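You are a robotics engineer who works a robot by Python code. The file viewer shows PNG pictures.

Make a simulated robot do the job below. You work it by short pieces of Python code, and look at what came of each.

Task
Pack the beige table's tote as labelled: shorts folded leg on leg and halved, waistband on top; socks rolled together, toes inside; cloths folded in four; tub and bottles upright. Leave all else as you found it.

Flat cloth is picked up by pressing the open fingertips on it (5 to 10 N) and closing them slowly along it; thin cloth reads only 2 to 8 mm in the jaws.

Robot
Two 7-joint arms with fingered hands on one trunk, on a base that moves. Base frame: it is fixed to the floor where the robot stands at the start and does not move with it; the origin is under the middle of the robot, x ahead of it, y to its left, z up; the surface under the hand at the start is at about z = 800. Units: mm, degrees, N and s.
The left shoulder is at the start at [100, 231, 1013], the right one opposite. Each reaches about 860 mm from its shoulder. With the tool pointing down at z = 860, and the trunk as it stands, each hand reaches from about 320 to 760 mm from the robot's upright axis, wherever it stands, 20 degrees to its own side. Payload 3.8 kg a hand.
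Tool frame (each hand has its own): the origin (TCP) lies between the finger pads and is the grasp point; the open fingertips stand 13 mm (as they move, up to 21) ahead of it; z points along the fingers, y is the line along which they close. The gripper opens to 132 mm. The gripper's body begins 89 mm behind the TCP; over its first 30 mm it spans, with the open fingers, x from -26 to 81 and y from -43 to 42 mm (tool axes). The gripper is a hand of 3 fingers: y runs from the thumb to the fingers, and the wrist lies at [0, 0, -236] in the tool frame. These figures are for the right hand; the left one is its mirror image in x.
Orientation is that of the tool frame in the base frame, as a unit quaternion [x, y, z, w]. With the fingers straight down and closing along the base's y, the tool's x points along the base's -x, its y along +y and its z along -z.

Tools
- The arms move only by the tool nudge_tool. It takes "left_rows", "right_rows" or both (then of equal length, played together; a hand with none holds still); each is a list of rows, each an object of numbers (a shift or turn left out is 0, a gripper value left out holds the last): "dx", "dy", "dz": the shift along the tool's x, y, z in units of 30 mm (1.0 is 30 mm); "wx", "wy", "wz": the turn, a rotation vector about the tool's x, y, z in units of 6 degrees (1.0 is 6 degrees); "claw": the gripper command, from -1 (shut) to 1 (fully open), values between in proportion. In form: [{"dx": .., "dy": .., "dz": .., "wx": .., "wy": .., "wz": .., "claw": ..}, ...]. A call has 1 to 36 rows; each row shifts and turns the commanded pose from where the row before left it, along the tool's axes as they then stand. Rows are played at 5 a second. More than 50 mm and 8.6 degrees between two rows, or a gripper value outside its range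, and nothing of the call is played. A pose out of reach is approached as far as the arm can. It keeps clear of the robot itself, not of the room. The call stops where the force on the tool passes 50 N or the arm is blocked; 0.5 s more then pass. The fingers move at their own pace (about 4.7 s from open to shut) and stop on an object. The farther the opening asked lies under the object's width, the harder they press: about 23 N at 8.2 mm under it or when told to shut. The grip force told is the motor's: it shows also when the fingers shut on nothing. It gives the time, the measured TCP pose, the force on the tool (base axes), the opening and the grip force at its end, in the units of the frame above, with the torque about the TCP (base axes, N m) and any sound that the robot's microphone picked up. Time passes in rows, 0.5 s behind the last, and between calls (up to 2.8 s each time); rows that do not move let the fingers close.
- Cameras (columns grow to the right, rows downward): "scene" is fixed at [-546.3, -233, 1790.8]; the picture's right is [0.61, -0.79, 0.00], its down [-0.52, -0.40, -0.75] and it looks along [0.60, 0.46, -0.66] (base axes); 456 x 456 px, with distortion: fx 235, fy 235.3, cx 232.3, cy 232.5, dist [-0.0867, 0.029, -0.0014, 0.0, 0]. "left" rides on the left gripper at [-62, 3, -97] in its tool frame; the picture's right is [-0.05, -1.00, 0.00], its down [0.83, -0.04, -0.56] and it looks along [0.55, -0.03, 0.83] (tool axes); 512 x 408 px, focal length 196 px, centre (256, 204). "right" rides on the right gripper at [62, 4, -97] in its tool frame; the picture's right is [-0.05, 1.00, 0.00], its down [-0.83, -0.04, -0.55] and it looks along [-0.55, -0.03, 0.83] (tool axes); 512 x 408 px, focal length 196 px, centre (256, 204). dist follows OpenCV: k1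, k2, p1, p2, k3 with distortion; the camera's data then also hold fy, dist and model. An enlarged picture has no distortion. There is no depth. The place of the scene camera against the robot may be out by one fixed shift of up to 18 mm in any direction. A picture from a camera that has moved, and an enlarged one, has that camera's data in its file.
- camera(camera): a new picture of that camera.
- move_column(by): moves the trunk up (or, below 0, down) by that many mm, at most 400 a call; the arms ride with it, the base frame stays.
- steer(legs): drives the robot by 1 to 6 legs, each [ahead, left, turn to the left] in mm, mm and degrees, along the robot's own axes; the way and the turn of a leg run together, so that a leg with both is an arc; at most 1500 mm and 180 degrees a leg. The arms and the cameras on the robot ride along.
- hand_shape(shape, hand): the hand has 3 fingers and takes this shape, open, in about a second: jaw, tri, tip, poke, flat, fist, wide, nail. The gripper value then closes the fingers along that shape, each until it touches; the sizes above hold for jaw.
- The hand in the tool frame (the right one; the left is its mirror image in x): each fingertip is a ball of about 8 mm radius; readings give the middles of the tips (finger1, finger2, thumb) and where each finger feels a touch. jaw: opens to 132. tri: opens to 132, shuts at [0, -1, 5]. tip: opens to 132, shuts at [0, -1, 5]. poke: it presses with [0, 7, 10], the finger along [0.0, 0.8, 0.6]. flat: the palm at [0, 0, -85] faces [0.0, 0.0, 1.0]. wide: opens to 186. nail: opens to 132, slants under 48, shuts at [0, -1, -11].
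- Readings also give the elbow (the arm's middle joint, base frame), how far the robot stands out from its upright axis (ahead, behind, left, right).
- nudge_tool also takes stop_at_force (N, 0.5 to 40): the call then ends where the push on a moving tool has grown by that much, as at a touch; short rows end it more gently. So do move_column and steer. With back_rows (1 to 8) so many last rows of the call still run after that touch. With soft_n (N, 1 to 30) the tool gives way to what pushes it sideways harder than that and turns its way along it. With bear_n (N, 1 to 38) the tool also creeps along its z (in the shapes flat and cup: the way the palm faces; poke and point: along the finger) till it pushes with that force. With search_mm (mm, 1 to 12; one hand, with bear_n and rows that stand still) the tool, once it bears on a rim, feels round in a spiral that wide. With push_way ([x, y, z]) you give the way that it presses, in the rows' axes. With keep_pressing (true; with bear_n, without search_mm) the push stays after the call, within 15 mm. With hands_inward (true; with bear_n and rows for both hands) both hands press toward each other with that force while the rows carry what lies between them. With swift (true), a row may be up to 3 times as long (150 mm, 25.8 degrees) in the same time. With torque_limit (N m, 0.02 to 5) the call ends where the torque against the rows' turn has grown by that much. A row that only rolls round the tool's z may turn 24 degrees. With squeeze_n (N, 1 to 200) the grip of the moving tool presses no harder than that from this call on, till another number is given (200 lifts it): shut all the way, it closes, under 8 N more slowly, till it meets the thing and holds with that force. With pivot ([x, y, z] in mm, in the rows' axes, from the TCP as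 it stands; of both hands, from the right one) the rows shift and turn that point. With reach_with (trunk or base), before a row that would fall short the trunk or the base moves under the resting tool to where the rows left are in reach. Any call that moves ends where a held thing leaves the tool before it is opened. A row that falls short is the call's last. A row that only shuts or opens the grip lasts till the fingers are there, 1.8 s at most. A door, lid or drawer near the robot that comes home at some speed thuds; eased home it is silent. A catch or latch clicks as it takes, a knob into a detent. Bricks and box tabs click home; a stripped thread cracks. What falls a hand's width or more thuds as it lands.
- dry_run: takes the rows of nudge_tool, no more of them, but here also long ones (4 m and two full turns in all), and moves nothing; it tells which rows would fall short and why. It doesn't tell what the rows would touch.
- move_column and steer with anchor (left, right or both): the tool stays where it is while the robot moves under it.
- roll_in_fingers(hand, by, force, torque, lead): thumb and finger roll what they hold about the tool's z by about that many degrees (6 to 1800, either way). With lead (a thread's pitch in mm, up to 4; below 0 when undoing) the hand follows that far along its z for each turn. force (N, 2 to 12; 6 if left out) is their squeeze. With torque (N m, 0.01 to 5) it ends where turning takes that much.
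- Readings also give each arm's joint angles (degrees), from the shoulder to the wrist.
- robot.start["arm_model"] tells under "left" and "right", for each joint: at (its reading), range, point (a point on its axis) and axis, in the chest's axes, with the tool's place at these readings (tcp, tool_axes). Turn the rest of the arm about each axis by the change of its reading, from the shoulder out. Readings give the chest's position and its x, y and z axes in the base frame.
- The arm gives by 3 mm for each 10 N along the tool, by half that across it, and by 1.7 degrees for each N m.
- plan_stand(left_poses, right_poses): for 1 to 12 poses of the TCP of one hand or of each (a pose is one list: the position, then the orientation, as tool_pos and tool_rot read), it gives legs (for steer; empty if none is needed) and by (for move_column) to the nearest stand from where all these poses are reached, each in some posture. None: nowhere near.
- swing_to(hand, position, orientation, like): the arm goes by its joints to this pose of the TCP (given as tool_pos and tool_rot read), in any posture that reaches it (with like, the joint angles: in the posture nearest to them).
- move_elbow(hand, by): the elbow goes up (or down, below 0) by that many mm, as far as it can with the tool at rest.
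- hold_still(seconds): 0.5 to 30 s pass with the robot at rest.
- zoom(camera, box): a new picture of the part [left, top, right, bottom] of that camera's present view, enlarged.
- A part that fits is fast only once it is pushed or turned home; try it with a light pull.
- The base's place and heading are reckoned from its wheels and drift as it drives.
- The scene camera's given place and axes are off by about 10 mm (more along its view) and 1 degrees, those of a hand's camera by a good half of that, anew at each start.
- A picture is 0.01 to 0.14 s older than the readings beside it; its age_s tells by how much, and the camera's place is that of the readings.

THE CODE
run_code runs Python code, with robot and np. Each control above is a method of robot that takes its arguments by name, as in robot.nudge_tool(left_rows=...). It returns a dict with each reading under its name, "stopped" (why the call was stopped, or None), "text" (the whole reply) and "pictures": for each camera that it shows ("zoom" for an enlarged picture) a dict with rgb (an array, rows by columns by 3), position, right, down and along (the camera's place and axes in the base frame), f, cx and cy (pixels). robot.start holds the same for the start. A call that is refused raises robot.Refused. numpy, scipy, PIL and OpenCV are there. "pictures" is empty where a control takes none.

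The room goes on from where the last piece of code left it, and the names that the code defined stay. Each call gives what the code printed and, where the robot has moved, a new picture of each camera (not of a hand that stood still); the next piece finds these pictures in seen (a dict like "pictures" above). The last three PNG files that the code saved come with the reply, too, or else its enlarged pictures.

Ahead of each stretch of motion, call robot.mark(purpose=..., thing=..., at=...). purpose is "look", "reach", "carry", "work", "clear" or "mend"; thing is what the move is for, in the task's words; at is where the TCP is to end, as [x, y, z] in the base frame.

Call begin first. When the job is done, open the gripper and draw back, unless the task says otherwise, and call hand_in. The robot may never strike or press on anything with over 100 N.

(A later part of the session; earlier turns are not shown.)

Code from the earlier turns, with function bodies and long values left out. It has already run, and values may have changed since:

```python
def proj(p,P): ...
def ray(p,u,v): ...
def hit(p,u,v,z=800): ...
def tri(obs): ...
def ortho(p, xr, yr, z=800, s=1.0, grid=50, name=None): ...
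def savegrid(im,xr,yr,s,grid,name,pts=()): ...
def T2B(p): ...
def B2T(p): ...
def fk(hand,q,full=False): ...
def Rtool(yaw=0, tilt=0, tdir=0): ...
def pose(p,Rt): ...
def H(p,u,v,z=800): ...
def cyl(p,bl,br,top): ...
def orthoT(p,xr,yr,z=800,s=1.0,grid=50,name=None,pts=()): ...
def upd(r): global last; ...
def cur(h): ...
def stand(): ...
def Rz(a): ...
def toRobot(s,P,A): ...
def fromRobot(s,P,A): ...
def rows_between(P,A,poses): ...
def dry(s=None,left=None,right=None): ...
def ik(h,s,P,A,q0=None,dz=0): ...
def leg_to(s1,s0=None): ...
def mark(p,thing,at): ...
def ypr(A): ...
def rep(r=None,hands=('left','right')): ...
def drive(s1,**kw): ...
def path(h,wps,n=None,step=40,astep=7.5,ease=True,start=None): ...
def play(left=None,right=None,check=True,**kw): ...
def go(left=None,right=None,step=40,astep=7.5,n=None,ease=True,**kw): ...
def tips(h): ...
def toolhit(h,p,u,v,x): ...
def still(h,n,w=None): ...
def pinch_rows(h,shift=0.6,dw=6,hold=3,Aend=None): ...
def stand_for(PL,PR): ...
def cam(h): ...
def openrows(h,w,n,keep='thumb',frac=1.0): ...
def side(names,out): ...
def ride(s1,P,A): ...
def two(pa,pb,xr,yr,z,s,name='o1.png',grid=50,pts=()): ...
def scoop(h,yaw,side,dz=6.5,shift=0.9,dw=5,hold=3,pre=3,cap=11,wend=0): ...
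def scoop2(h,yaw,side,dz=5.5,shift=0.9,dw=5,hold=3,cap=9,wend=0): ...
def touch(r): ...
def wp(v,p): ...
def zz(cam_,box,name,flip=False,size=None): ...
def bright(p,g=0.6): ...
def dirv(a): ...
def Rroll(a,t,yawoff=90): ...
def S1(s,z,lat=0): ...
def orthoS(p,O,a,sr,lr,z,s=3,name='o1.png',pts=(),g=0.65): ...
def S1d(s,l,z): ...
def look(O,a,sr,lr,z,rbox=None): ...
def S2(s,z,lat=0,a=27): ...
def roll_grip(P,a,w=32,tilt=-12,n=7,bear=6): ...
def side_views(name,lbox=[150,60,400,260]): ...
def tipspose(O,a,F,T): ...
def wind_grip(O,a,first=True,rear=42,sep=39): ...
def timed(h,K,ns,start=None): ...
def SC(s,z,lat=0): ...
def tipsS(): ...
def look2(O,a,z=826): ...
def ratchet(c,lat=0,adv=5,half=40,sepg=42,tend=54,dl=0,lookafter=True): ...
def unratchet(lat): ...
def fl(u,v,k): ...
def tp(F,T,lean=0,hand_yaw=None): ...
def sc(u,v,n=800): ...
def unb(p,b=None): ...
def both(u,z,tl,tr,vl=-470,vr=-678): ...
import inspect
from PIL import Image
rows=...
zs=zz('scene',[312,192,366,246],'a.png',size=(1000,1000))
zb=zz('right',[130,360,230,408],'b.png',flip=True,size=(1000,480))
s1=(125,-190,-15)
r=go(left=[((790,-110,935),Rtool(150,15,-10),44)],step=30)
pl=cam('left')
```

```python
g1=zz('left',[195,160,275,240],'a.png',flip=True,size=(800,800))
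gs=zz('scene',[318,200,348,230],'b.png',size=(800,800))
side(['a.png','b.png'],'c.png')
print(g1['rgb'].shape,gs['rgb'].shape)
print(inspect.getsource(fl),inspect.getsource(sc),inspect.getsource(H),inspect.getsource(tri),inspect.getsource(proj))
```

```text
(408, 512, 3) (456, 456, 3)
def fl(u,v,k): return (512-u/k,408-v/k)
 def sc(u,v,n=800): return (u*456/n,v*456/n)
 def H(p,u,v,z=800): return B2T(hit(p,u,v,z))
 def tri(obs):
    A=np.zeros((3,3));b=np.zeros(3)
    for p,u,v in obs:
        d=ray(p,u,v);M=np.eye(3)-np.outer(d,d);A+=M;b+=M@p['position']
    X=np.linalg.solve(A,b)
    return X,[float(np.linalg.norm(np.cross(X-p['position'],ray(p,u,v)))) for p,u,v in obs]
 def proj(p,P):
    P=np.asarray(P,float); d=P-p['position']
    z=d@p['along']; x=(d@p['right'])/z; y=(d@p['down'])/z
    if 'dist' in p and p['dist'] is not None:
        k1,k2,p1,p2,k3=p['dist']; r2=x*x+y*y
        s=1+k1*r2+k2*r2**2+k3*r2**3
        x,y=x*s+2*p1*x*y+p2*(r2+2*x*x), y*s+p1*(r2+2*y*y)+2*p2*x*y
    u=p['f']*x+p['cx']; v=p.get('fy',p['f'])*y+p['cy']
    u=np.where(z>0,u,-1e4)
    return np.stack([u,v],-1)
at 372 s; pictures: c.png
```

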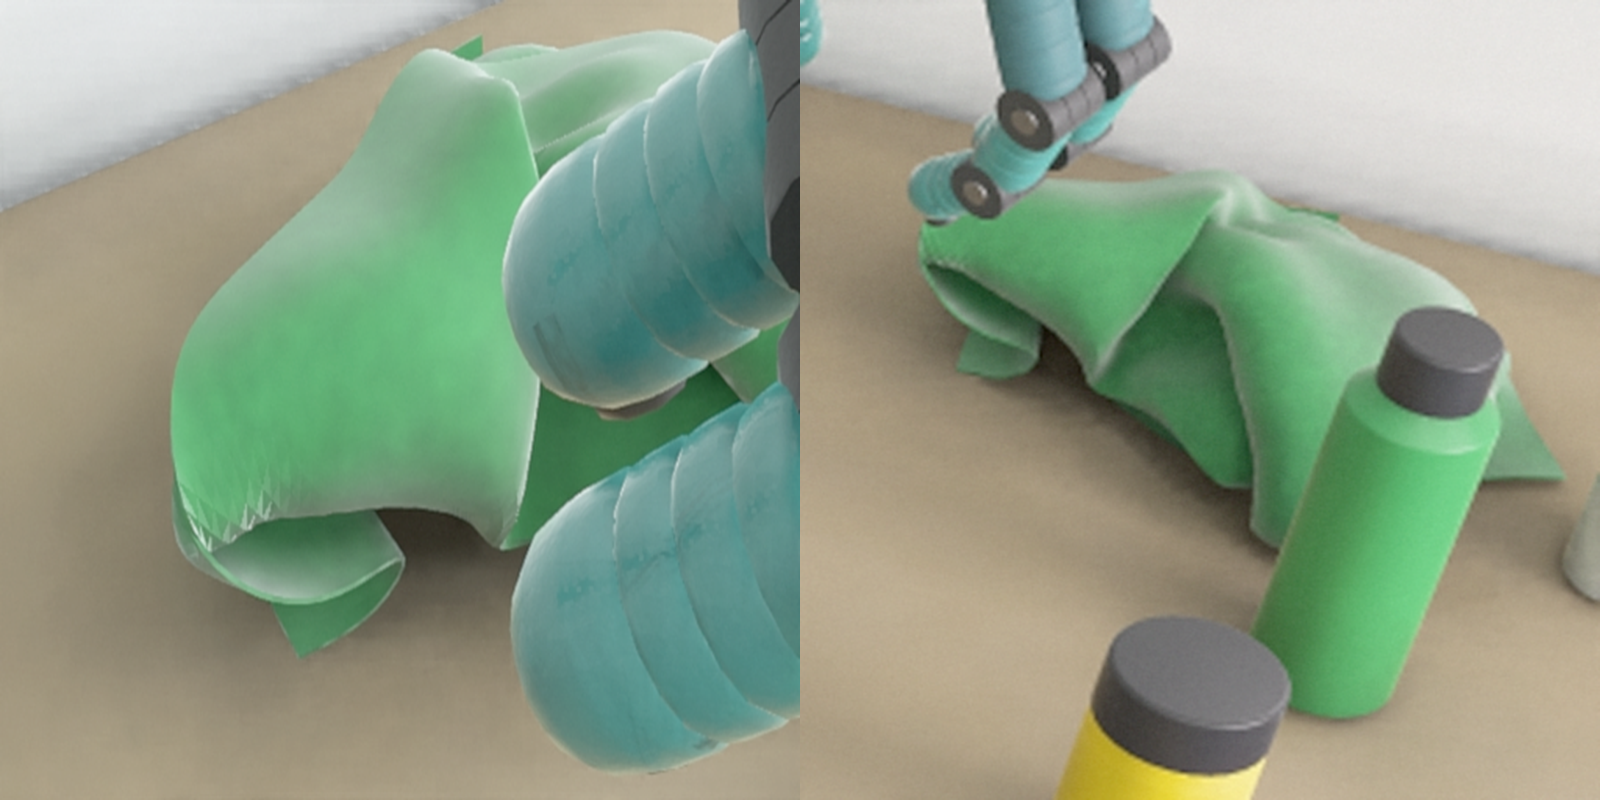

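```python
g2=zz('left',[212,168,272,216],'a.png',flip=True,size=(1024,816))
print(g1['f'],g1['cx'],g1['cy'],g2['f'])
def gl(x,y): return (512-x*512/800,408-y*408/800)
gsu=unb(gs)
for nm,a,b in [('corner',(298,657),(157,372)),('curl',(404,562),(240,345)),('pt',(505,548),(290,383)),('far',(482,37),(540,215)),('left',(207,552),(125,260)),('top',(517,88),(418,200))]:
    X,e=tri([(g1,*gl(*a)),(gsu,*sc(*b))]); print(nm,B2T(X),np.round(e,1),H(g1,*gl(*a),806),H(gsu,*sc(*b),806))
for t in tips('left'): print(t, proj(gsu,T2B(t))*800/456)
```

```text
998.9 363.1 224.4 1664.8
corner [ 856.1 -144.8  819.8] [1. 1.] [ 865.7 -148.5  806. ] [ 877.8 -146.   806. ]
curl [ 849.7 -161.3  837. ] [2.7 2.7] [ 871.4 -172.9  806. ] [ 900.3 -164.8  806. ]
pt [ 846.6 -177.   832.2] [1.5 1.5] [ 864.6 -189.5  806. ] [ 888.  -179.7  806. ]
far [ 932.  -227.2  844.6] [3.2 3.2] [ 976.3 -257.6  806. ] [1000.3 -232.8  806. ]
left [ 847.2 -128.2  857.5] [1.1 1.1] [ 890.9 -143.4  806. ] [ 928.  -129.7  806. ]
top [ 872.8 -193.9  879.3] [1.4 1.4] [ 957.7 -254.9  806. ] [ 993.3 -200.6  806. ]
[ 766.9 -128.8  923.7] [140.6 216.9]
[ 787.1 -141.6  929.2] [211.4 169.1]
[804.3 -84.1 933.2] [-7.4 65.9]
at 372 s; pictures: a.png
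```

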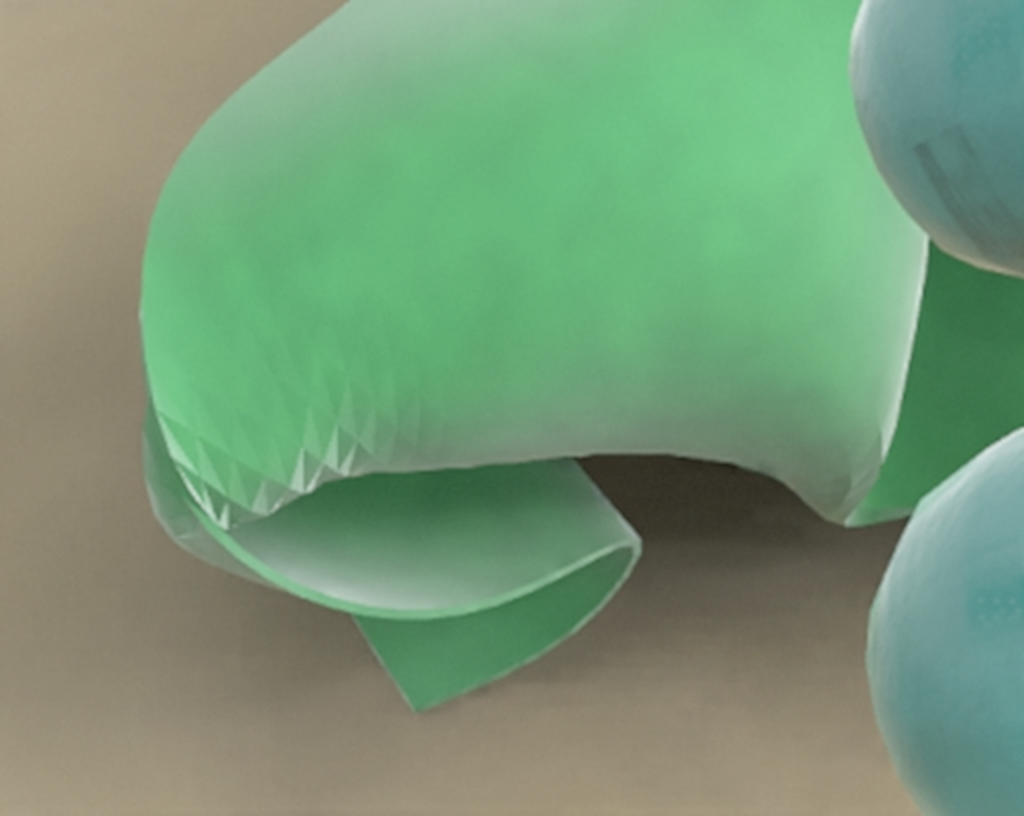

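```python
for yaw,tl in [(170,38),(160,38),(180,38),(165,32)]:
    A=Rtool(yaw,tl,yaw-180)
    print(yaw,tl,dry(None,left=[(np.array([820,-145,850.]),A),(np.array([868,-160,820.]),A)])[:200])
    try: print(ik('left',stand(),np.array([868,-160,820.]),A))
    except Exception as e: print(e)
    P=np.array([868,-160,820.])
    print(' cam',P+A@[-62,3,-97],'corner',P+A@[-81,0,-89],P+A@[-81,0,-119], 'knuckle',P+A@[-26,62,-43],'body',P+A@[-81,43,-100],P+A@[26,43,-100])
print(H(pl,122,146,803.5),H(pl,140,150,803.5),H(pl,113,141,803.5))
```

```text
170 38 every row is in reach
left fingertips at the last pose, as now bent (base frame): [[878.0, -1.0, 808.0], [897.0, -1.0, 822.0], [884.0, 58.0, 816.0]]
(array([ 110.5,   69.3,  -72.5,   94.7, -120.3,   68.2,  153.4]), np.float64(0.0028281153799853955))
 cam [ 760.6 -144.1  858.3] corner [ 751.2 -139.4  840.3] [ 733.  -136.2  863.9] knuckle [ 811.  -212.9  837.9] body [ 737.  -180.6  848.9] [ 820.1 -195.2  914.8]
160 38 every row is in reach
left fingertips at the last pose, as now bent (base frame): [[873.0, 0.0, 808.0], [891.0, -3.0, 822.0], [889.0, 57.0, 816.0]]
(array([ 109.3,   72.3,  -71.9,   94.7, -115.2,   61.2,  141.2]), np.float64(0.0026015784241819493))
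 cam [ 764.9 -125.7  858.3] corner [ 756.5 -119.4  840.3] [ 739.2 -113.1  863.9] knuckle [ 802.7 -202.2  837.9] body [ 735.5 -157.5  848.9] [ 814.7 -186.4  914.8]
180 38 every row is in reach
left fingertips at the last pose, as now bent (base frame): [[883.0, -2.0, 808.0], [901.0, 2.0, 822.0], [879.0, 58.0, 816.0]]
(array([ 112.2,   65.7,  -73.7,   93.1, -123.2,   75.2,  163.9]), np.float64(0.0029049104652674983))
 cam [ 759.4 -163.   858.3] corner [ 749.4 -160.   840.3] [ 730.9 -160.   863.9] knuckle [ 821.  -222.   837.9] body [ 742.6 -203.   848.9] [ 826.9 -203.   914.8]
165 32 every row is in reach
left fingertips at the last pose, as now bent (base frame): [[874.0, -1.0, 808.0], [894.0, -2.0, 821.0], [886.0, 58.0, 815.0]]
(array([ 112.9,   68.8,  -73.6,   89. , -110. ,   67.7,  141.7]), np.float64(0.0019470273265696848))
 cam [ 766.8 -136.   869.4] corner [ 756.1 -130.   852.6] [ 740.7 -125.9  878. ] knuckle [ 808.6 -208.3  842.7] body [ 739.3 -170.   861.9] [ 827.  -193.5  918.6]
[ 759.1 -254.3  803.5] [ 772.3 -241.4  803.5] [ 750.4 -257.1  803.5]
at 372 s; pictures: scene
```

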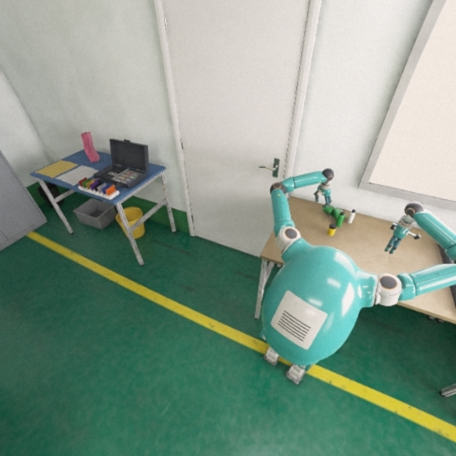

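```python
Ag=Rtool(163,36,-17)
mark('reach','green cloth',(868,-160,820))
r=go(left=[((803,-128,885),Rtool(158,27,-14),34),((828,-146,842),Ag,26)],step=24); rep(r,('left',))
pl=cam('left')
g3=zz('left',[196,135,316,231],'a.png',flip=True,size=(1024,816))
```

```text
t 373.8 stopped: None []
  left [ 828.4 -146.6  841.5] yaw/tilt/dir [163.   35.8 -17.3] w 25.8 g 0.0 F [ 0.4  0.1 -0.5] q [ 112.   78.  -73.  105. -113.   68.  149.]
  stand [ 118.8 -200.3  -15.4]
at 374 s; pictures: scene, left, a.png
```

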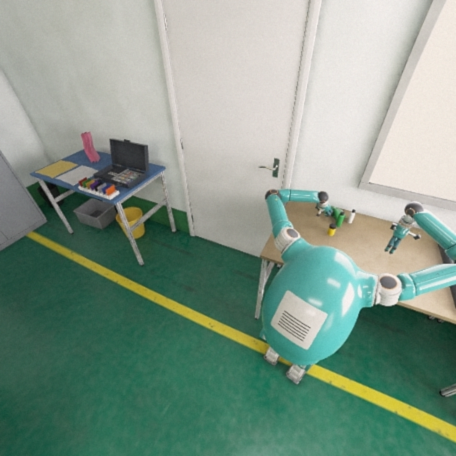

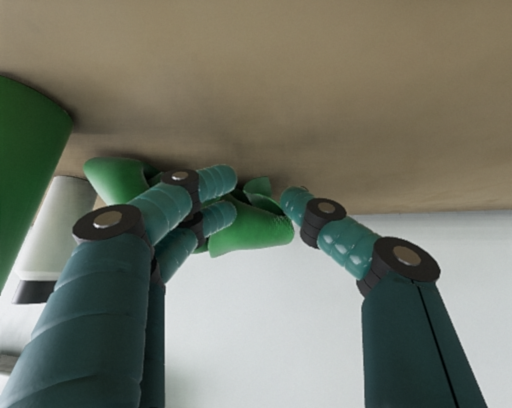

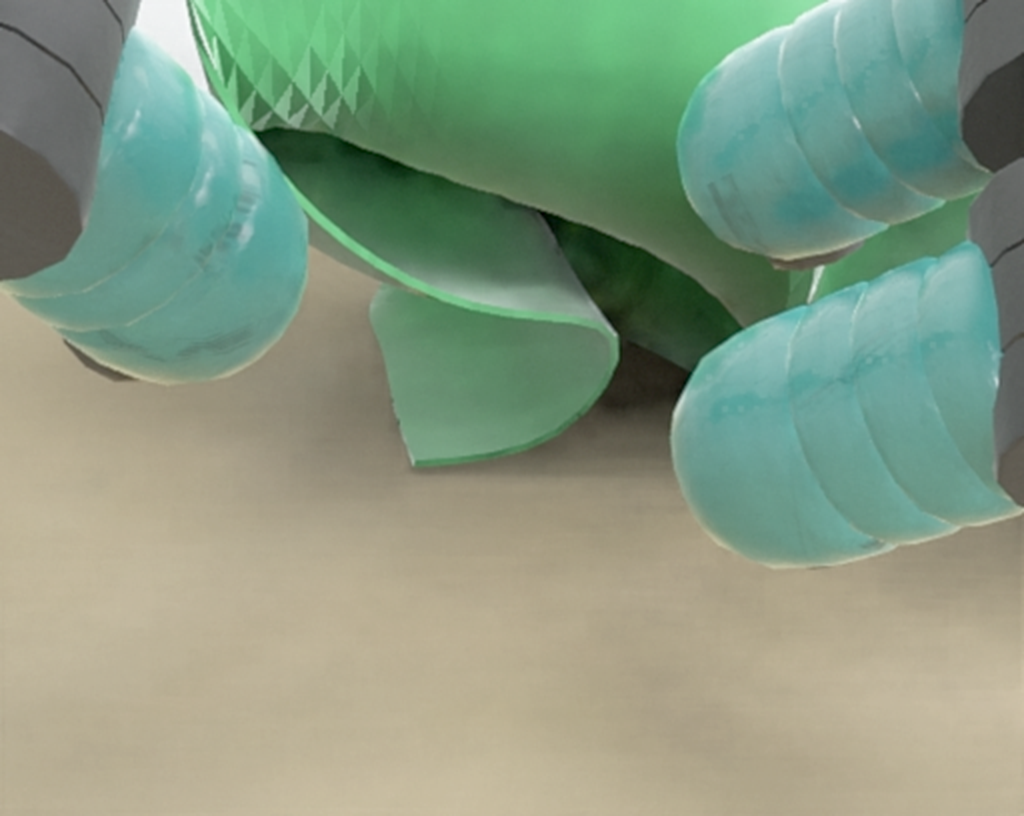

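```python
f2=lambda x,y:fl(x,y,2)
for nm,a,b in [('corner',(417,711),(414,465)),('curl',(640,542),(617,338)),('left',(222,527),(252,130)),('bottom',(380,614),(440,297)),('pt',(849,524),(790,420))]:
    X,e=tri([(g2,*f2(*a)),(g3,*f2(*b))]); print(nm,B2T(X),np.round(e,1))
print(H(g3,*f2(374,305),808),H(g3,*f2(374,305),812),H(g3,*f2(414,465),806))
print(tips('left'))
for t in tips('left'): q=proj(g3,T2B(t)); print((512-q[0])*2,(408-q[1])*2)
```

```text
corner [ 866.2 -148.5  804.7] [0.6 0.6]
curl [ 862.1 -167.1  818.5] [0.3 0.3]
left [ 860.3 -132.4  841.5] [0.1 0.1]
bottom [ 862.1 -147.1  823.6] [2.3 2.3]
pt [ 864.4 -187.8  806.7] [0.9 0.9]
[ 898.1 -149.7  808. ] [ 889. -148.  812.] [ 863.7 -147.4  806. ]
[array([ 815.8, -165.3,  830.2]), array([ 834.8, -169.3,  843.9]), array([ 837.1, -127.3,  837.9])]
816.52172780105 460.65803839546186
778.2824981363354 177.3350514465693
219.50181134500735 275.00615930048116
at 374 s; pictures: none, as the robot has not moved
```

```python
def atu(p,x,y,u):
    o=B2T(p['position']); d=B2T(p['position']+ray(p,x,y))-o; return o+d*(u-o[0])/d[0]
for nm,L_ in (('top',[(252,130),(330,133),(420,168),(540,210),(640,250),(740,325)]),('bot',[(290,190),(350,255),(440,297),(520,312),(600,325),(617,345),(590,410),(520,452),(414,465)])):
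    print(nm,[tuple(atu(g3,*f2(*q),862)[1:].round(0)) for q in L_])
for nm,L_ in (('top',[(222,527),(340,475),(470,463),(580,455),(700,455),(790,482),(849,524)]),):
    print(nm,[tuple(atu(g2,*f2(*q),862)[1:].round(0)) for q in L_])
g4=zz('left',[60,120,330,300],'a.png',flip=True,size=(1024,816))
```

```text
top [(np.float64(-133.0), np.float64(841.0)), (np.float64(-139.0), np.float64(840.0)), (np.float64(-147.0), np.float64(837.0)), (np.float64(-159.0), np.float64(832.0)), (np.float64(-168.0), np.float64(827.0)), (np.float64(-179.0), np.float64(819.0))]
bot [(np.float64(-136.0), np.float64(835.0)), (np.float64(-141.0), np.float64(829.0)), (np.float64(-149.0), np.float64(824.0)), (np.float64(-157.0), np.float64(822.0)), (np.float64(-165.0), np.float64(820.0)), (np.float64(-167.0), np.float64(818.0)), (np.float64(-164.0), np.float64(811.0)), (np.float64(-158.0), np.float64(807.0)), (np.float64(-147.0), np.float64(807.0))]
top [(np.float64(-133.0), np.float64(840.0)), (np.float64(-143.0), np.float64(840.0)), (np.float64(-153.0), np.float64(835.0)), (np.float64(-162.0), np.float64(831.0)), (np.float64(-173.0), np.float64(826.0)), (np.float64(-181.0), np.float64(818.0)), (np.float64(-187.0), np.float64(810.0))]
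at 374 s; pictures: a.png
```

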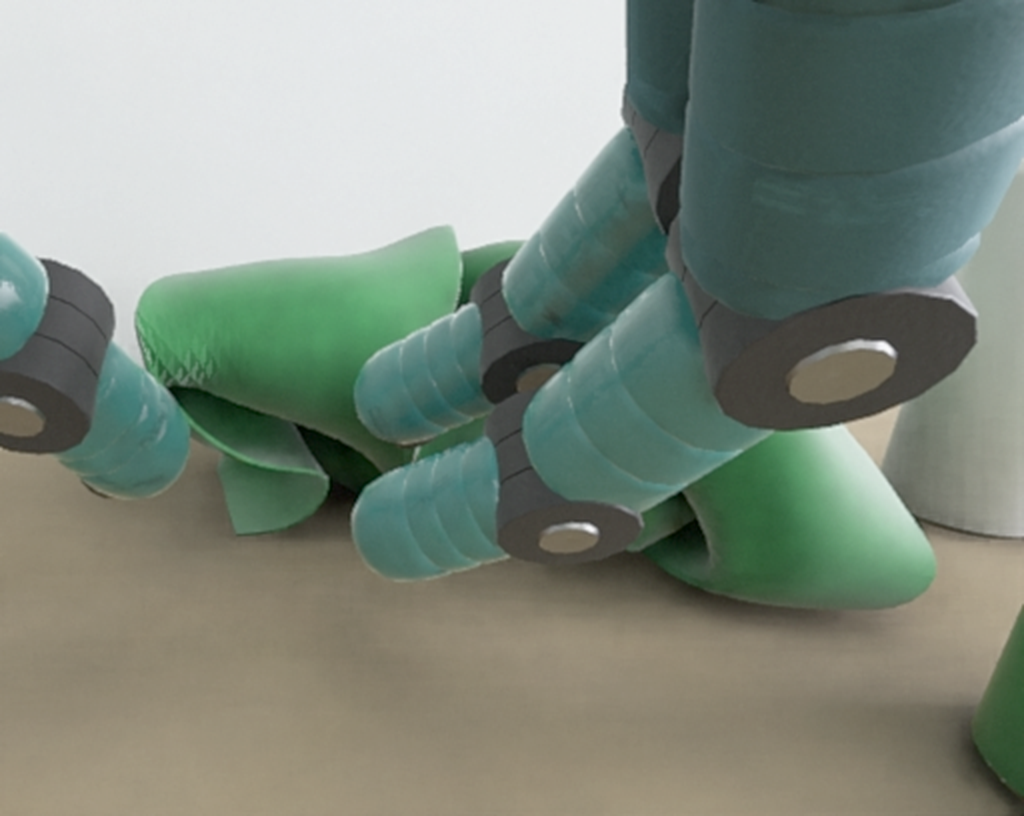

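```python
Pg,Ag,wg=tp((868,-183,818.5),(875,-144,814),lean=31)
print(Pg,ypr(Ag),wg)
mark('reach','green cloth',Pg)
r=go(left=[(Pg+[-24,4,4],Ag,wg),(Pg,Ag,wg)],step=9); rep(r,('left',))
g5=zz('left',[166,130,346,274],'a.png',flip=True,size=(800,640))
r=play(left=still('left',1,wg)+[(Pg+Ag[:,1]*[1,1,0]*4*i/5,Ag,wg*(1-i/5)) for i in range(1,6)]+[(Pg+Ag[:,1]*[1,1,0]*4,Ag,0)]*3); rep(r,('left',))
g6=zz('left',[166,130,346,274],'b.png',flip=True,size=(800,640))
side(['a.png','b.png'],'c.png')
gs=zz('scene',[318,200,348,230],'d.png',size=(800,800))
```

```text
[ 869.3 -162.7  820.1] [169.8  31.6 -20.8] 23.87793876318083
t 375.7 stopped: None []
  left [ 868.7 -163.1  821.3] yaw/tilt/dir [169.6  31.7 -20.8] w 24.4 g 0.1 F [-0.6 -0.1  1.6] q [ 112.   70.  -73.   90. -107.   65.  147.]
  stand [ 118.8 -200.3  -15.4]
t 378.9 stopped: None []
  left [ 868.3 -166.5  822.6] yaw/tilt/dir [170.1  31.4 -21. ] w 0.0 g 22.7 F [-1.1 -0.7  5.8] q [ 112.   70.  -73.   89. -107.   66.  148.]
  stand [ 118.8 -200.3  -15.4]
at 381 s; pictures: scene, left, c.png, d.png
```

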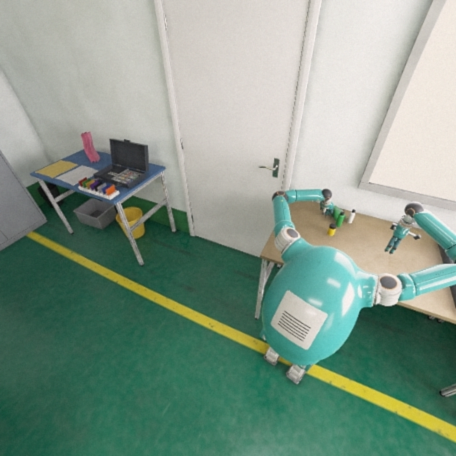

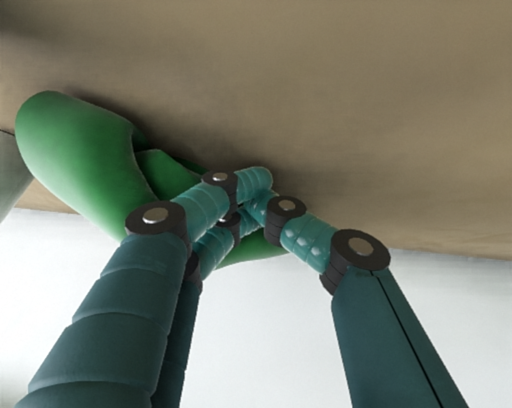

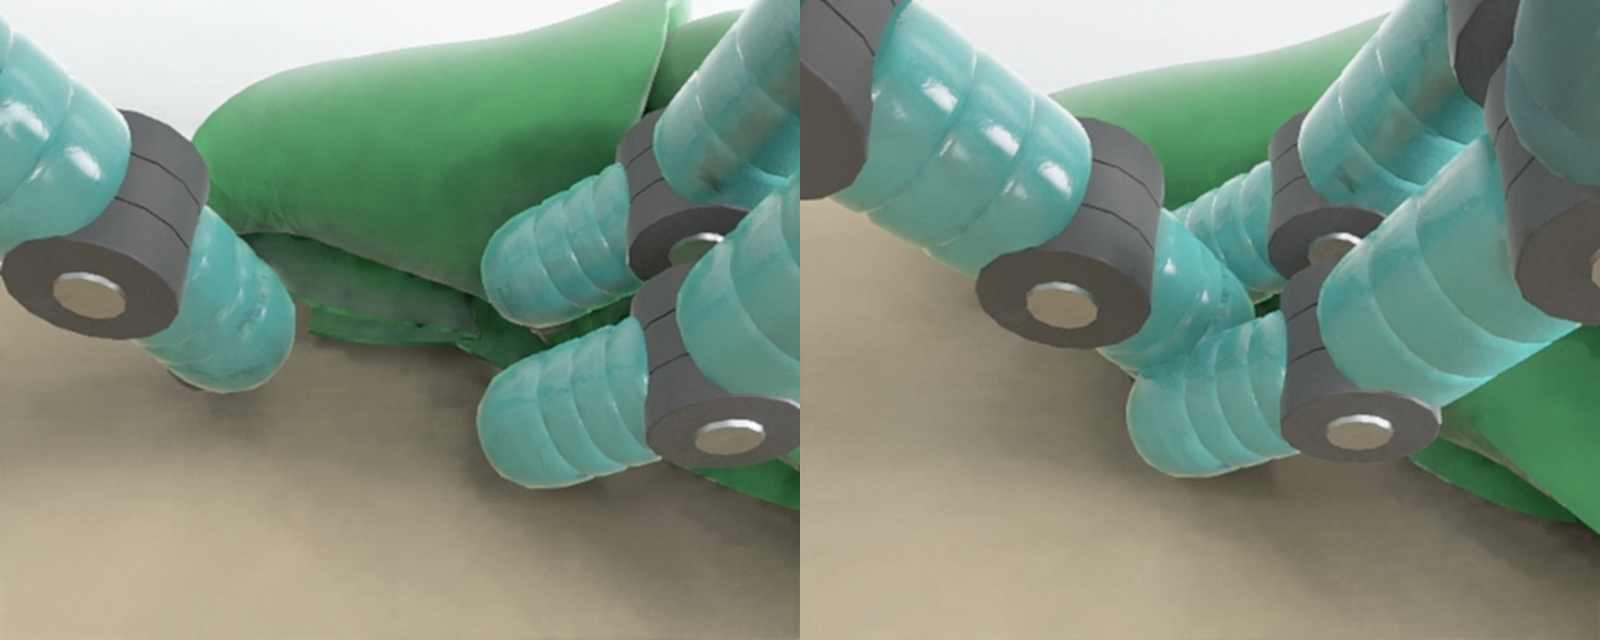

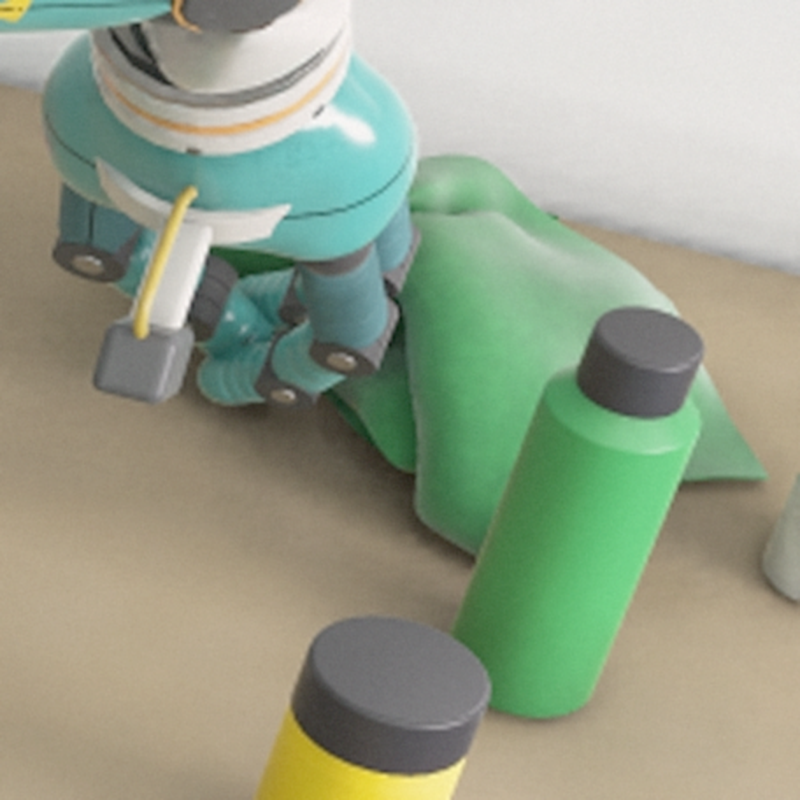

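```python
mark('mend','green cloth',(862,-158,880))
r=go(left=[((856,-163,836),Rtool(170,28,-18),8),((858,-158,882),Rtool(168,14,-12),58)],n=11); rep(r,('left',))
g7=zz('left',[150,110,350,270],'a.png',flip=True,size=(1024,816))
gs=zz('scene',[318,200,348,230],'d.png',size=(800,800))
```

```text
t 385.2 stopped: None []
  left [ 858.7 -158.2  879.4] yaw/tilt/dir [167.9  14.3 -10.9] w 56.4 g 0.1 F [ 0.3 -0.2 -0.2] q [123.  61. -73.  69. -93.  88. 129.]
  stand [ 118.8 -200.3  -15.4]
at 385 s; pictures: scene, left, a.png, d.png
```

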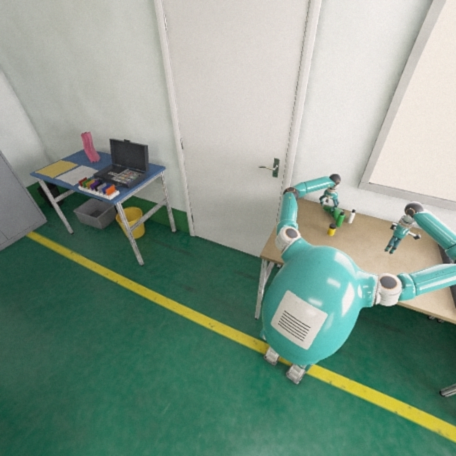

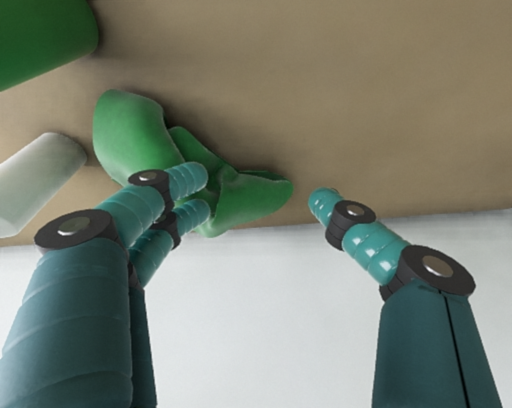

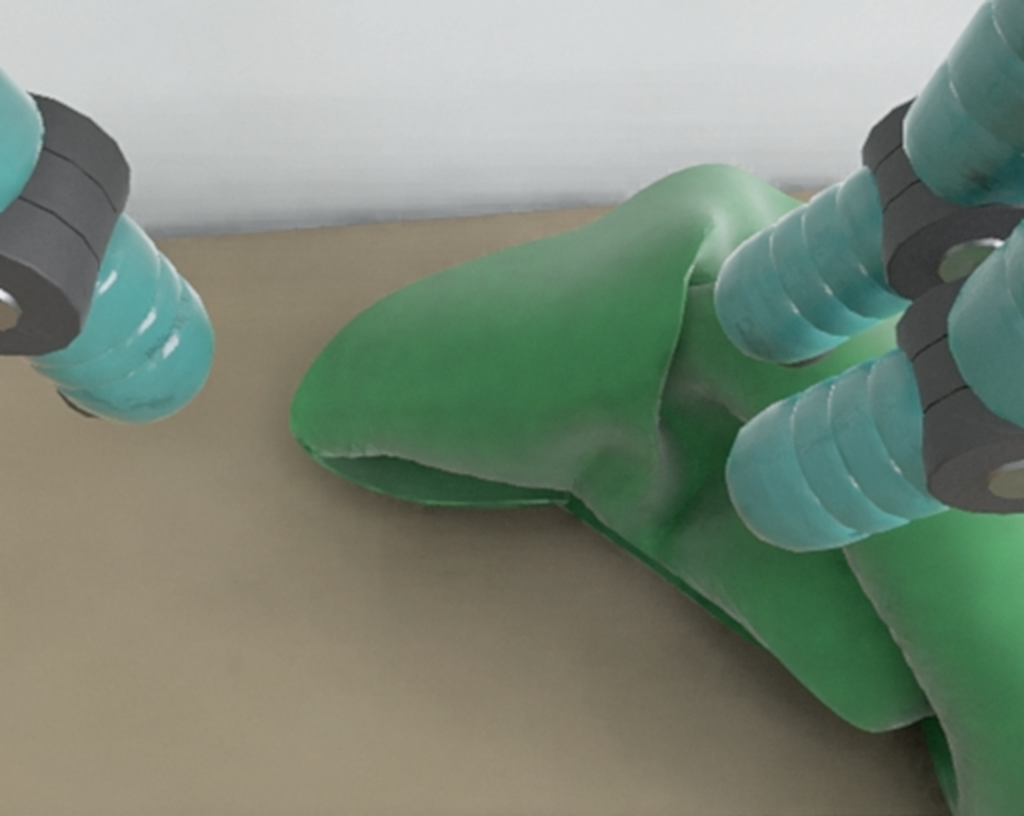

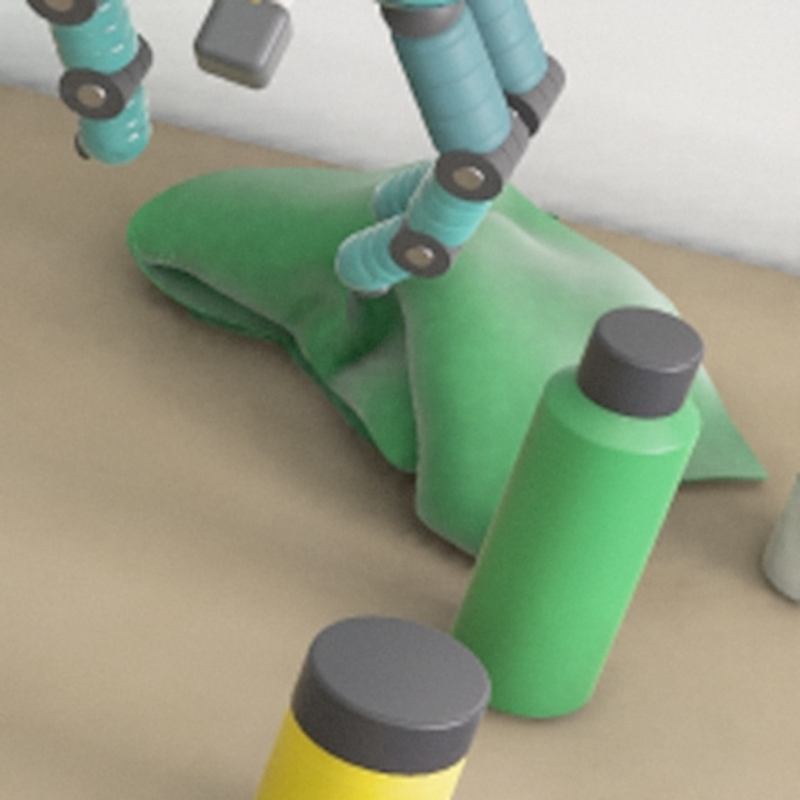

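```python
for q,z in [((315,455),820),((570,495),810),((440,503),812),((295,410),822),((400,290),820),((660,420),830),((700,170),860),((490,390),828),((875,730),808)]:
    print(q,H(g7,*f2(*q),z))
print(H(g7,*f2(300,232),803.5))
for P,A in [((903,-158,818),Rtool(172,12,-8)),((903,-158,818),Rtool(172,16,-8))]:
    print(dry(None,left=[(np.array(P,float),A)])[:250]); print(ik('left',stand(),np.array(P,float),A))
```

```text
(315, 455) [ 899.1 -134.3  820. ]
(570, 495) [ 890.6 -180.6  810. ]
(440, 503) [ 891. -156.  812.]
(295, 410) [ 909.1 -131.2  822. ]
(400, 290) [ 943.9 -154.4  820. ]
(660, 420) [ 888.9 -195.   830. ]
(700, 170) [ 920.8 -208.2  860. ]
(490, 390) [ 902.8 -167.2  828. ]
(875, 730) [ 839.1 -217.7  808. ]
[ 991.9 -132.3  803.5]
every row is in reach
left fingertips at the last pose, as now bent (base frame): [[908.0, 2.0, 809.0], [931.0, 3.0, 815.0], [914.0, 76.0, 813.0]]
(array([120.1,  49.5, -74.4,  45.4, -93.9,  83.7, 120.4]), np.float64(0.0028750957930116774))
every row is in reach
left fingertips at the last pose, as now bent (base frame): [[909.0, 2.0, 808.0], [931.0, 3.0, 816.0], [914.0, 76.0, 813.0]]
(array([118.9,  53.4, -74.6,  54.3, -96.1,  80.2, 125.6]), np.float64(0.0012489474054082645))
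at 385 s; pictures: scene
```

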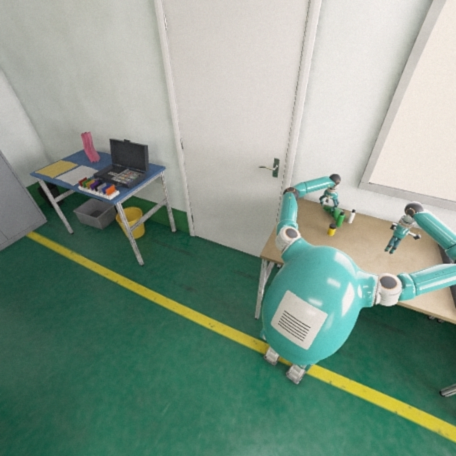

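```python
Ag=Rtool(172,11,-8)
mark('reach','green cloth',(909,-155,818))
r=go(left=[((900,-154,872),Ag,52),((908,-154,850),Ag,52),((909,-154,824),Ag,52)],step=20); rep(r,('left',))
r=play(left=still('left',4,52)+pinch_rows('left',shift=-0.4,dw=5.5,hold=4),bear_n=6.5); rep(r,('left',))
g6=zz('left',[146,110,366,286],'b.png',flip=True,size=(1024,816))
```

```text
t 386.8 stopped: None []
  left [ 908.6 -153.8  823.7] yaw/tilt/dir [172.1  11.2  -8.9] w 51.8 g 0.0 F [ 0.3 -0.2  0.7] q [120.  50. -74.  44. -93.  85. 119.]
  stand [ 118.8 -200.3  -15.4]
t 390.7 stopped: None []
  left [ 908.7 -165.3  820.8] yaw/tilt/dir [172.   11.3 -10.1] w 0.0 g 23.1 F [ 0.  -1.1  6.3] q [120.  48. -74.  43. -94.  84. 119.]
  stand [ 118.8 -200.3  -15.4]
at 391 s; pictures: scene, left, b.png
```

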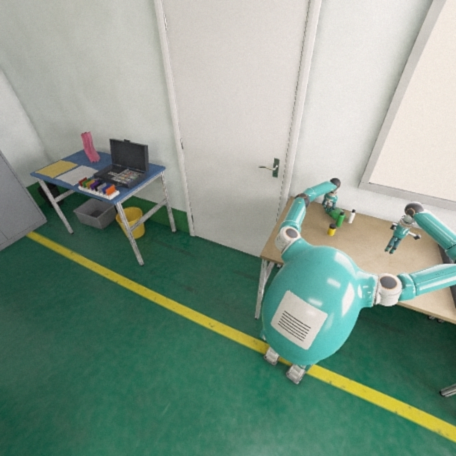

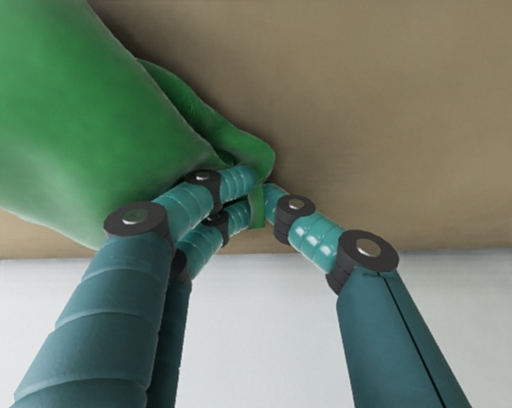

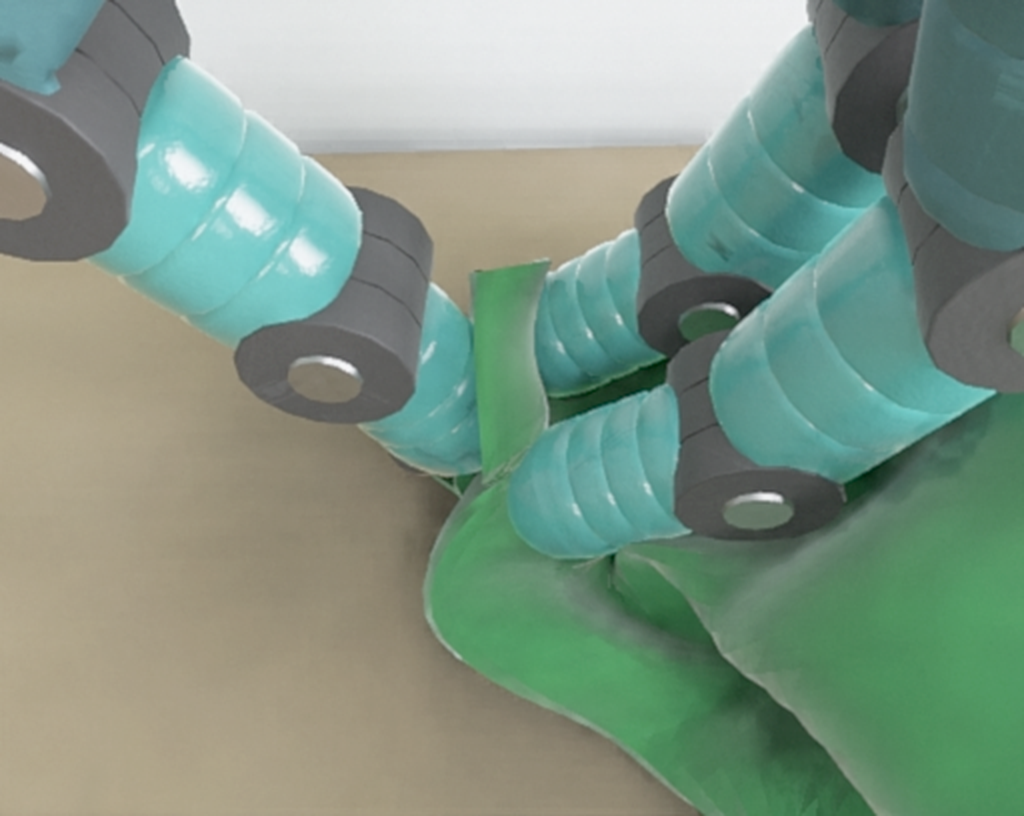

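```python
mark('carry','green cloth',(770,-70,1215))
P,A=cur('left')
r=go(left=[(P+[-2,2,25],A,0),((885,-140,930),Rtool(170,24,-10),0),((850,-110,1060),Rtool(168,42,-12),0),((770,-70,1215),Rtool(165,62,-15),0)],step=28,astep=6); rep(r,('left',))
gs=zz('scene',[290,150,380,240],'d.png',size=(900,900))
```

```text
t 394.8 stopped: None []
  left [ 771.5  -70.5 1211.7] yaw/tilt/dir [165.2  61.7 -14.8] w 0.0 g 22.8 F [ 0.4 -0.3 -0.3] q [ 144.   91.  -58.  105. -104.   87.  137.]
  stand [ 118.8 -200.3  -15.4]
at 396 s; pictures: scene, left, d.png
```

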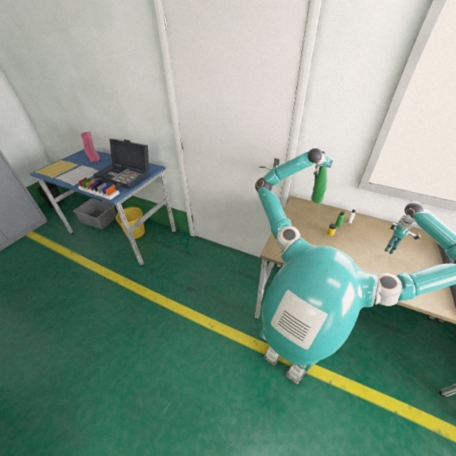

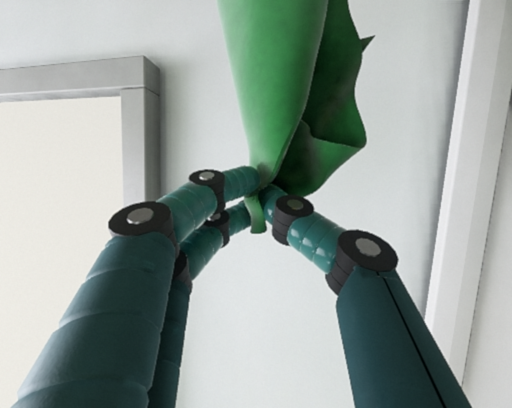

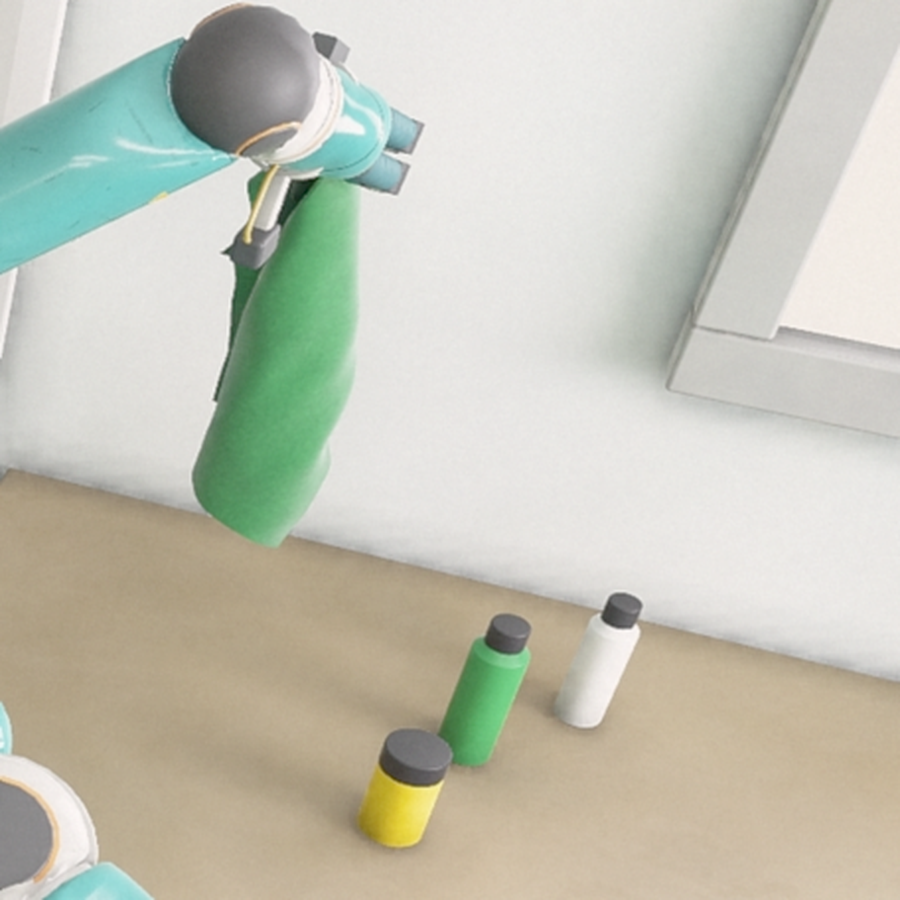

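```python
gsu=unb(gs)
print(atu(gsu,*sc(272,545,900),778),atu(gsu,*sc(272,545,900),740),atu(gsu,*sc(272,545,900),820), atu(gsu,*sc(217,400,900),800))
print(leg_to((40,-590,0)))
s1=(40,-590,0)
print(dry(s1,left=[(np.array([650,-470,1200.]),Rtool(170,62,-10))]))
print(dry(s1,right=[(np.array([500,-640,985.]),Rtool(25,62,35))]))
```

```text
[778.  -91.4 934.3] [740.  -92.1 958.1] [820.  -90.6 908.1] [ 800.   -31.4 1019.8]
[-25.909654893628073, -397.93871539006636, 15.399999999999999]
every row is in reach
left fingertips at the last pose, as now bent (base frame): [[771.0, -91.0, 1187.0], [783.0, -93.0, 1207.0], [779.0, -80.0, 1197.0]]
right hand would fall short: row 1 (row 1: joint 4 at its end (1 is at the shoulder); short by 25.0 mm and 15.0 degrees; another posture of the arm reaches the last pose; with reach_with the robot looks for a place from which the rows are in reach)
right fingertips at the last pose, as now bent (base frame): [[600.0, -218.0, 977.0], [611.0, -215.0, 998.0], [632.0, -271.0, 979.0]]
at 400 s; pictures: scene
```

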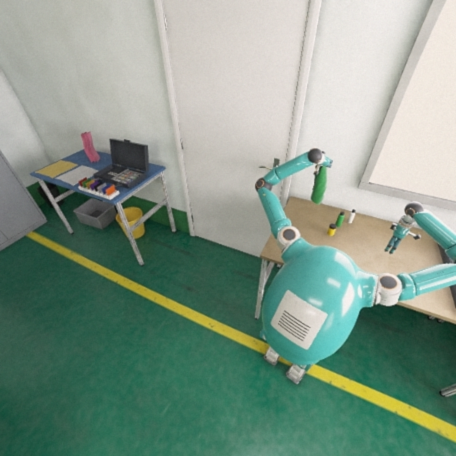

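```python
mark('carry','green cloth',(690,-480,1200))
r=drive((40,-590,0)); rep(r)
r=go(left=[((690,-480,1205),Rtool(172,62,-8),0)],right=[((565,-665,1000),Rtool(38,58,38),34)],step=25,astep=7); rep(r)
r=upd(robot.hold_still(seconds=1.0))
pr=cam('right')
Image.fromarray(pr['rgb'][::-1,::-1]).resize((1024,816)).save('a.png')
gs=zz('scene',[345,175,435,265],'d.png',size=(900,900))
```

```text
t 404.9 stopped: None []
  left [ 631.9 -289.3 1211.3] yaw/tilt/dir [-179.3   61.8    0.8] w 0.0 g 23.0 F [ 0.6 -0.1 -0.5] q [ 144.   91.  -58.  105. -104.   87.  137.]
  right [ 469.4 -780.2  969.7] yaw/tilt/dir [ 88.7   0.3 173.2] w 43.8 g 0.2 F [-0.4 -0.1 -0.3] q [ 133.   79.  -65.  115.  118. -105. -107.]
  stand [  39.2 -586.5   -0.1]
t 408.6 stopped: None []
  left [ 689.6 -480.4 1206. ] yaw/tilt/dir [172.1  62.2  -8. ] w 0.0 g 23.0 F [ 0.5 -0.1 -0.1] q [ 146.   64.  -62.   94. -113.   85.  145.]
  right [ 564.2 -664.6  999.8] yaw/tilt/dir [38.  58.  38.1] w 34.2 g 0.1 F [-0.5 -0.4 -0.5] q [122.  86. -61. 136.  70. -55. -35.]
  stand [  39.1 -586.4   -0.1]
at 412 s; pictures: scene, right, left, a.png, d.png
```

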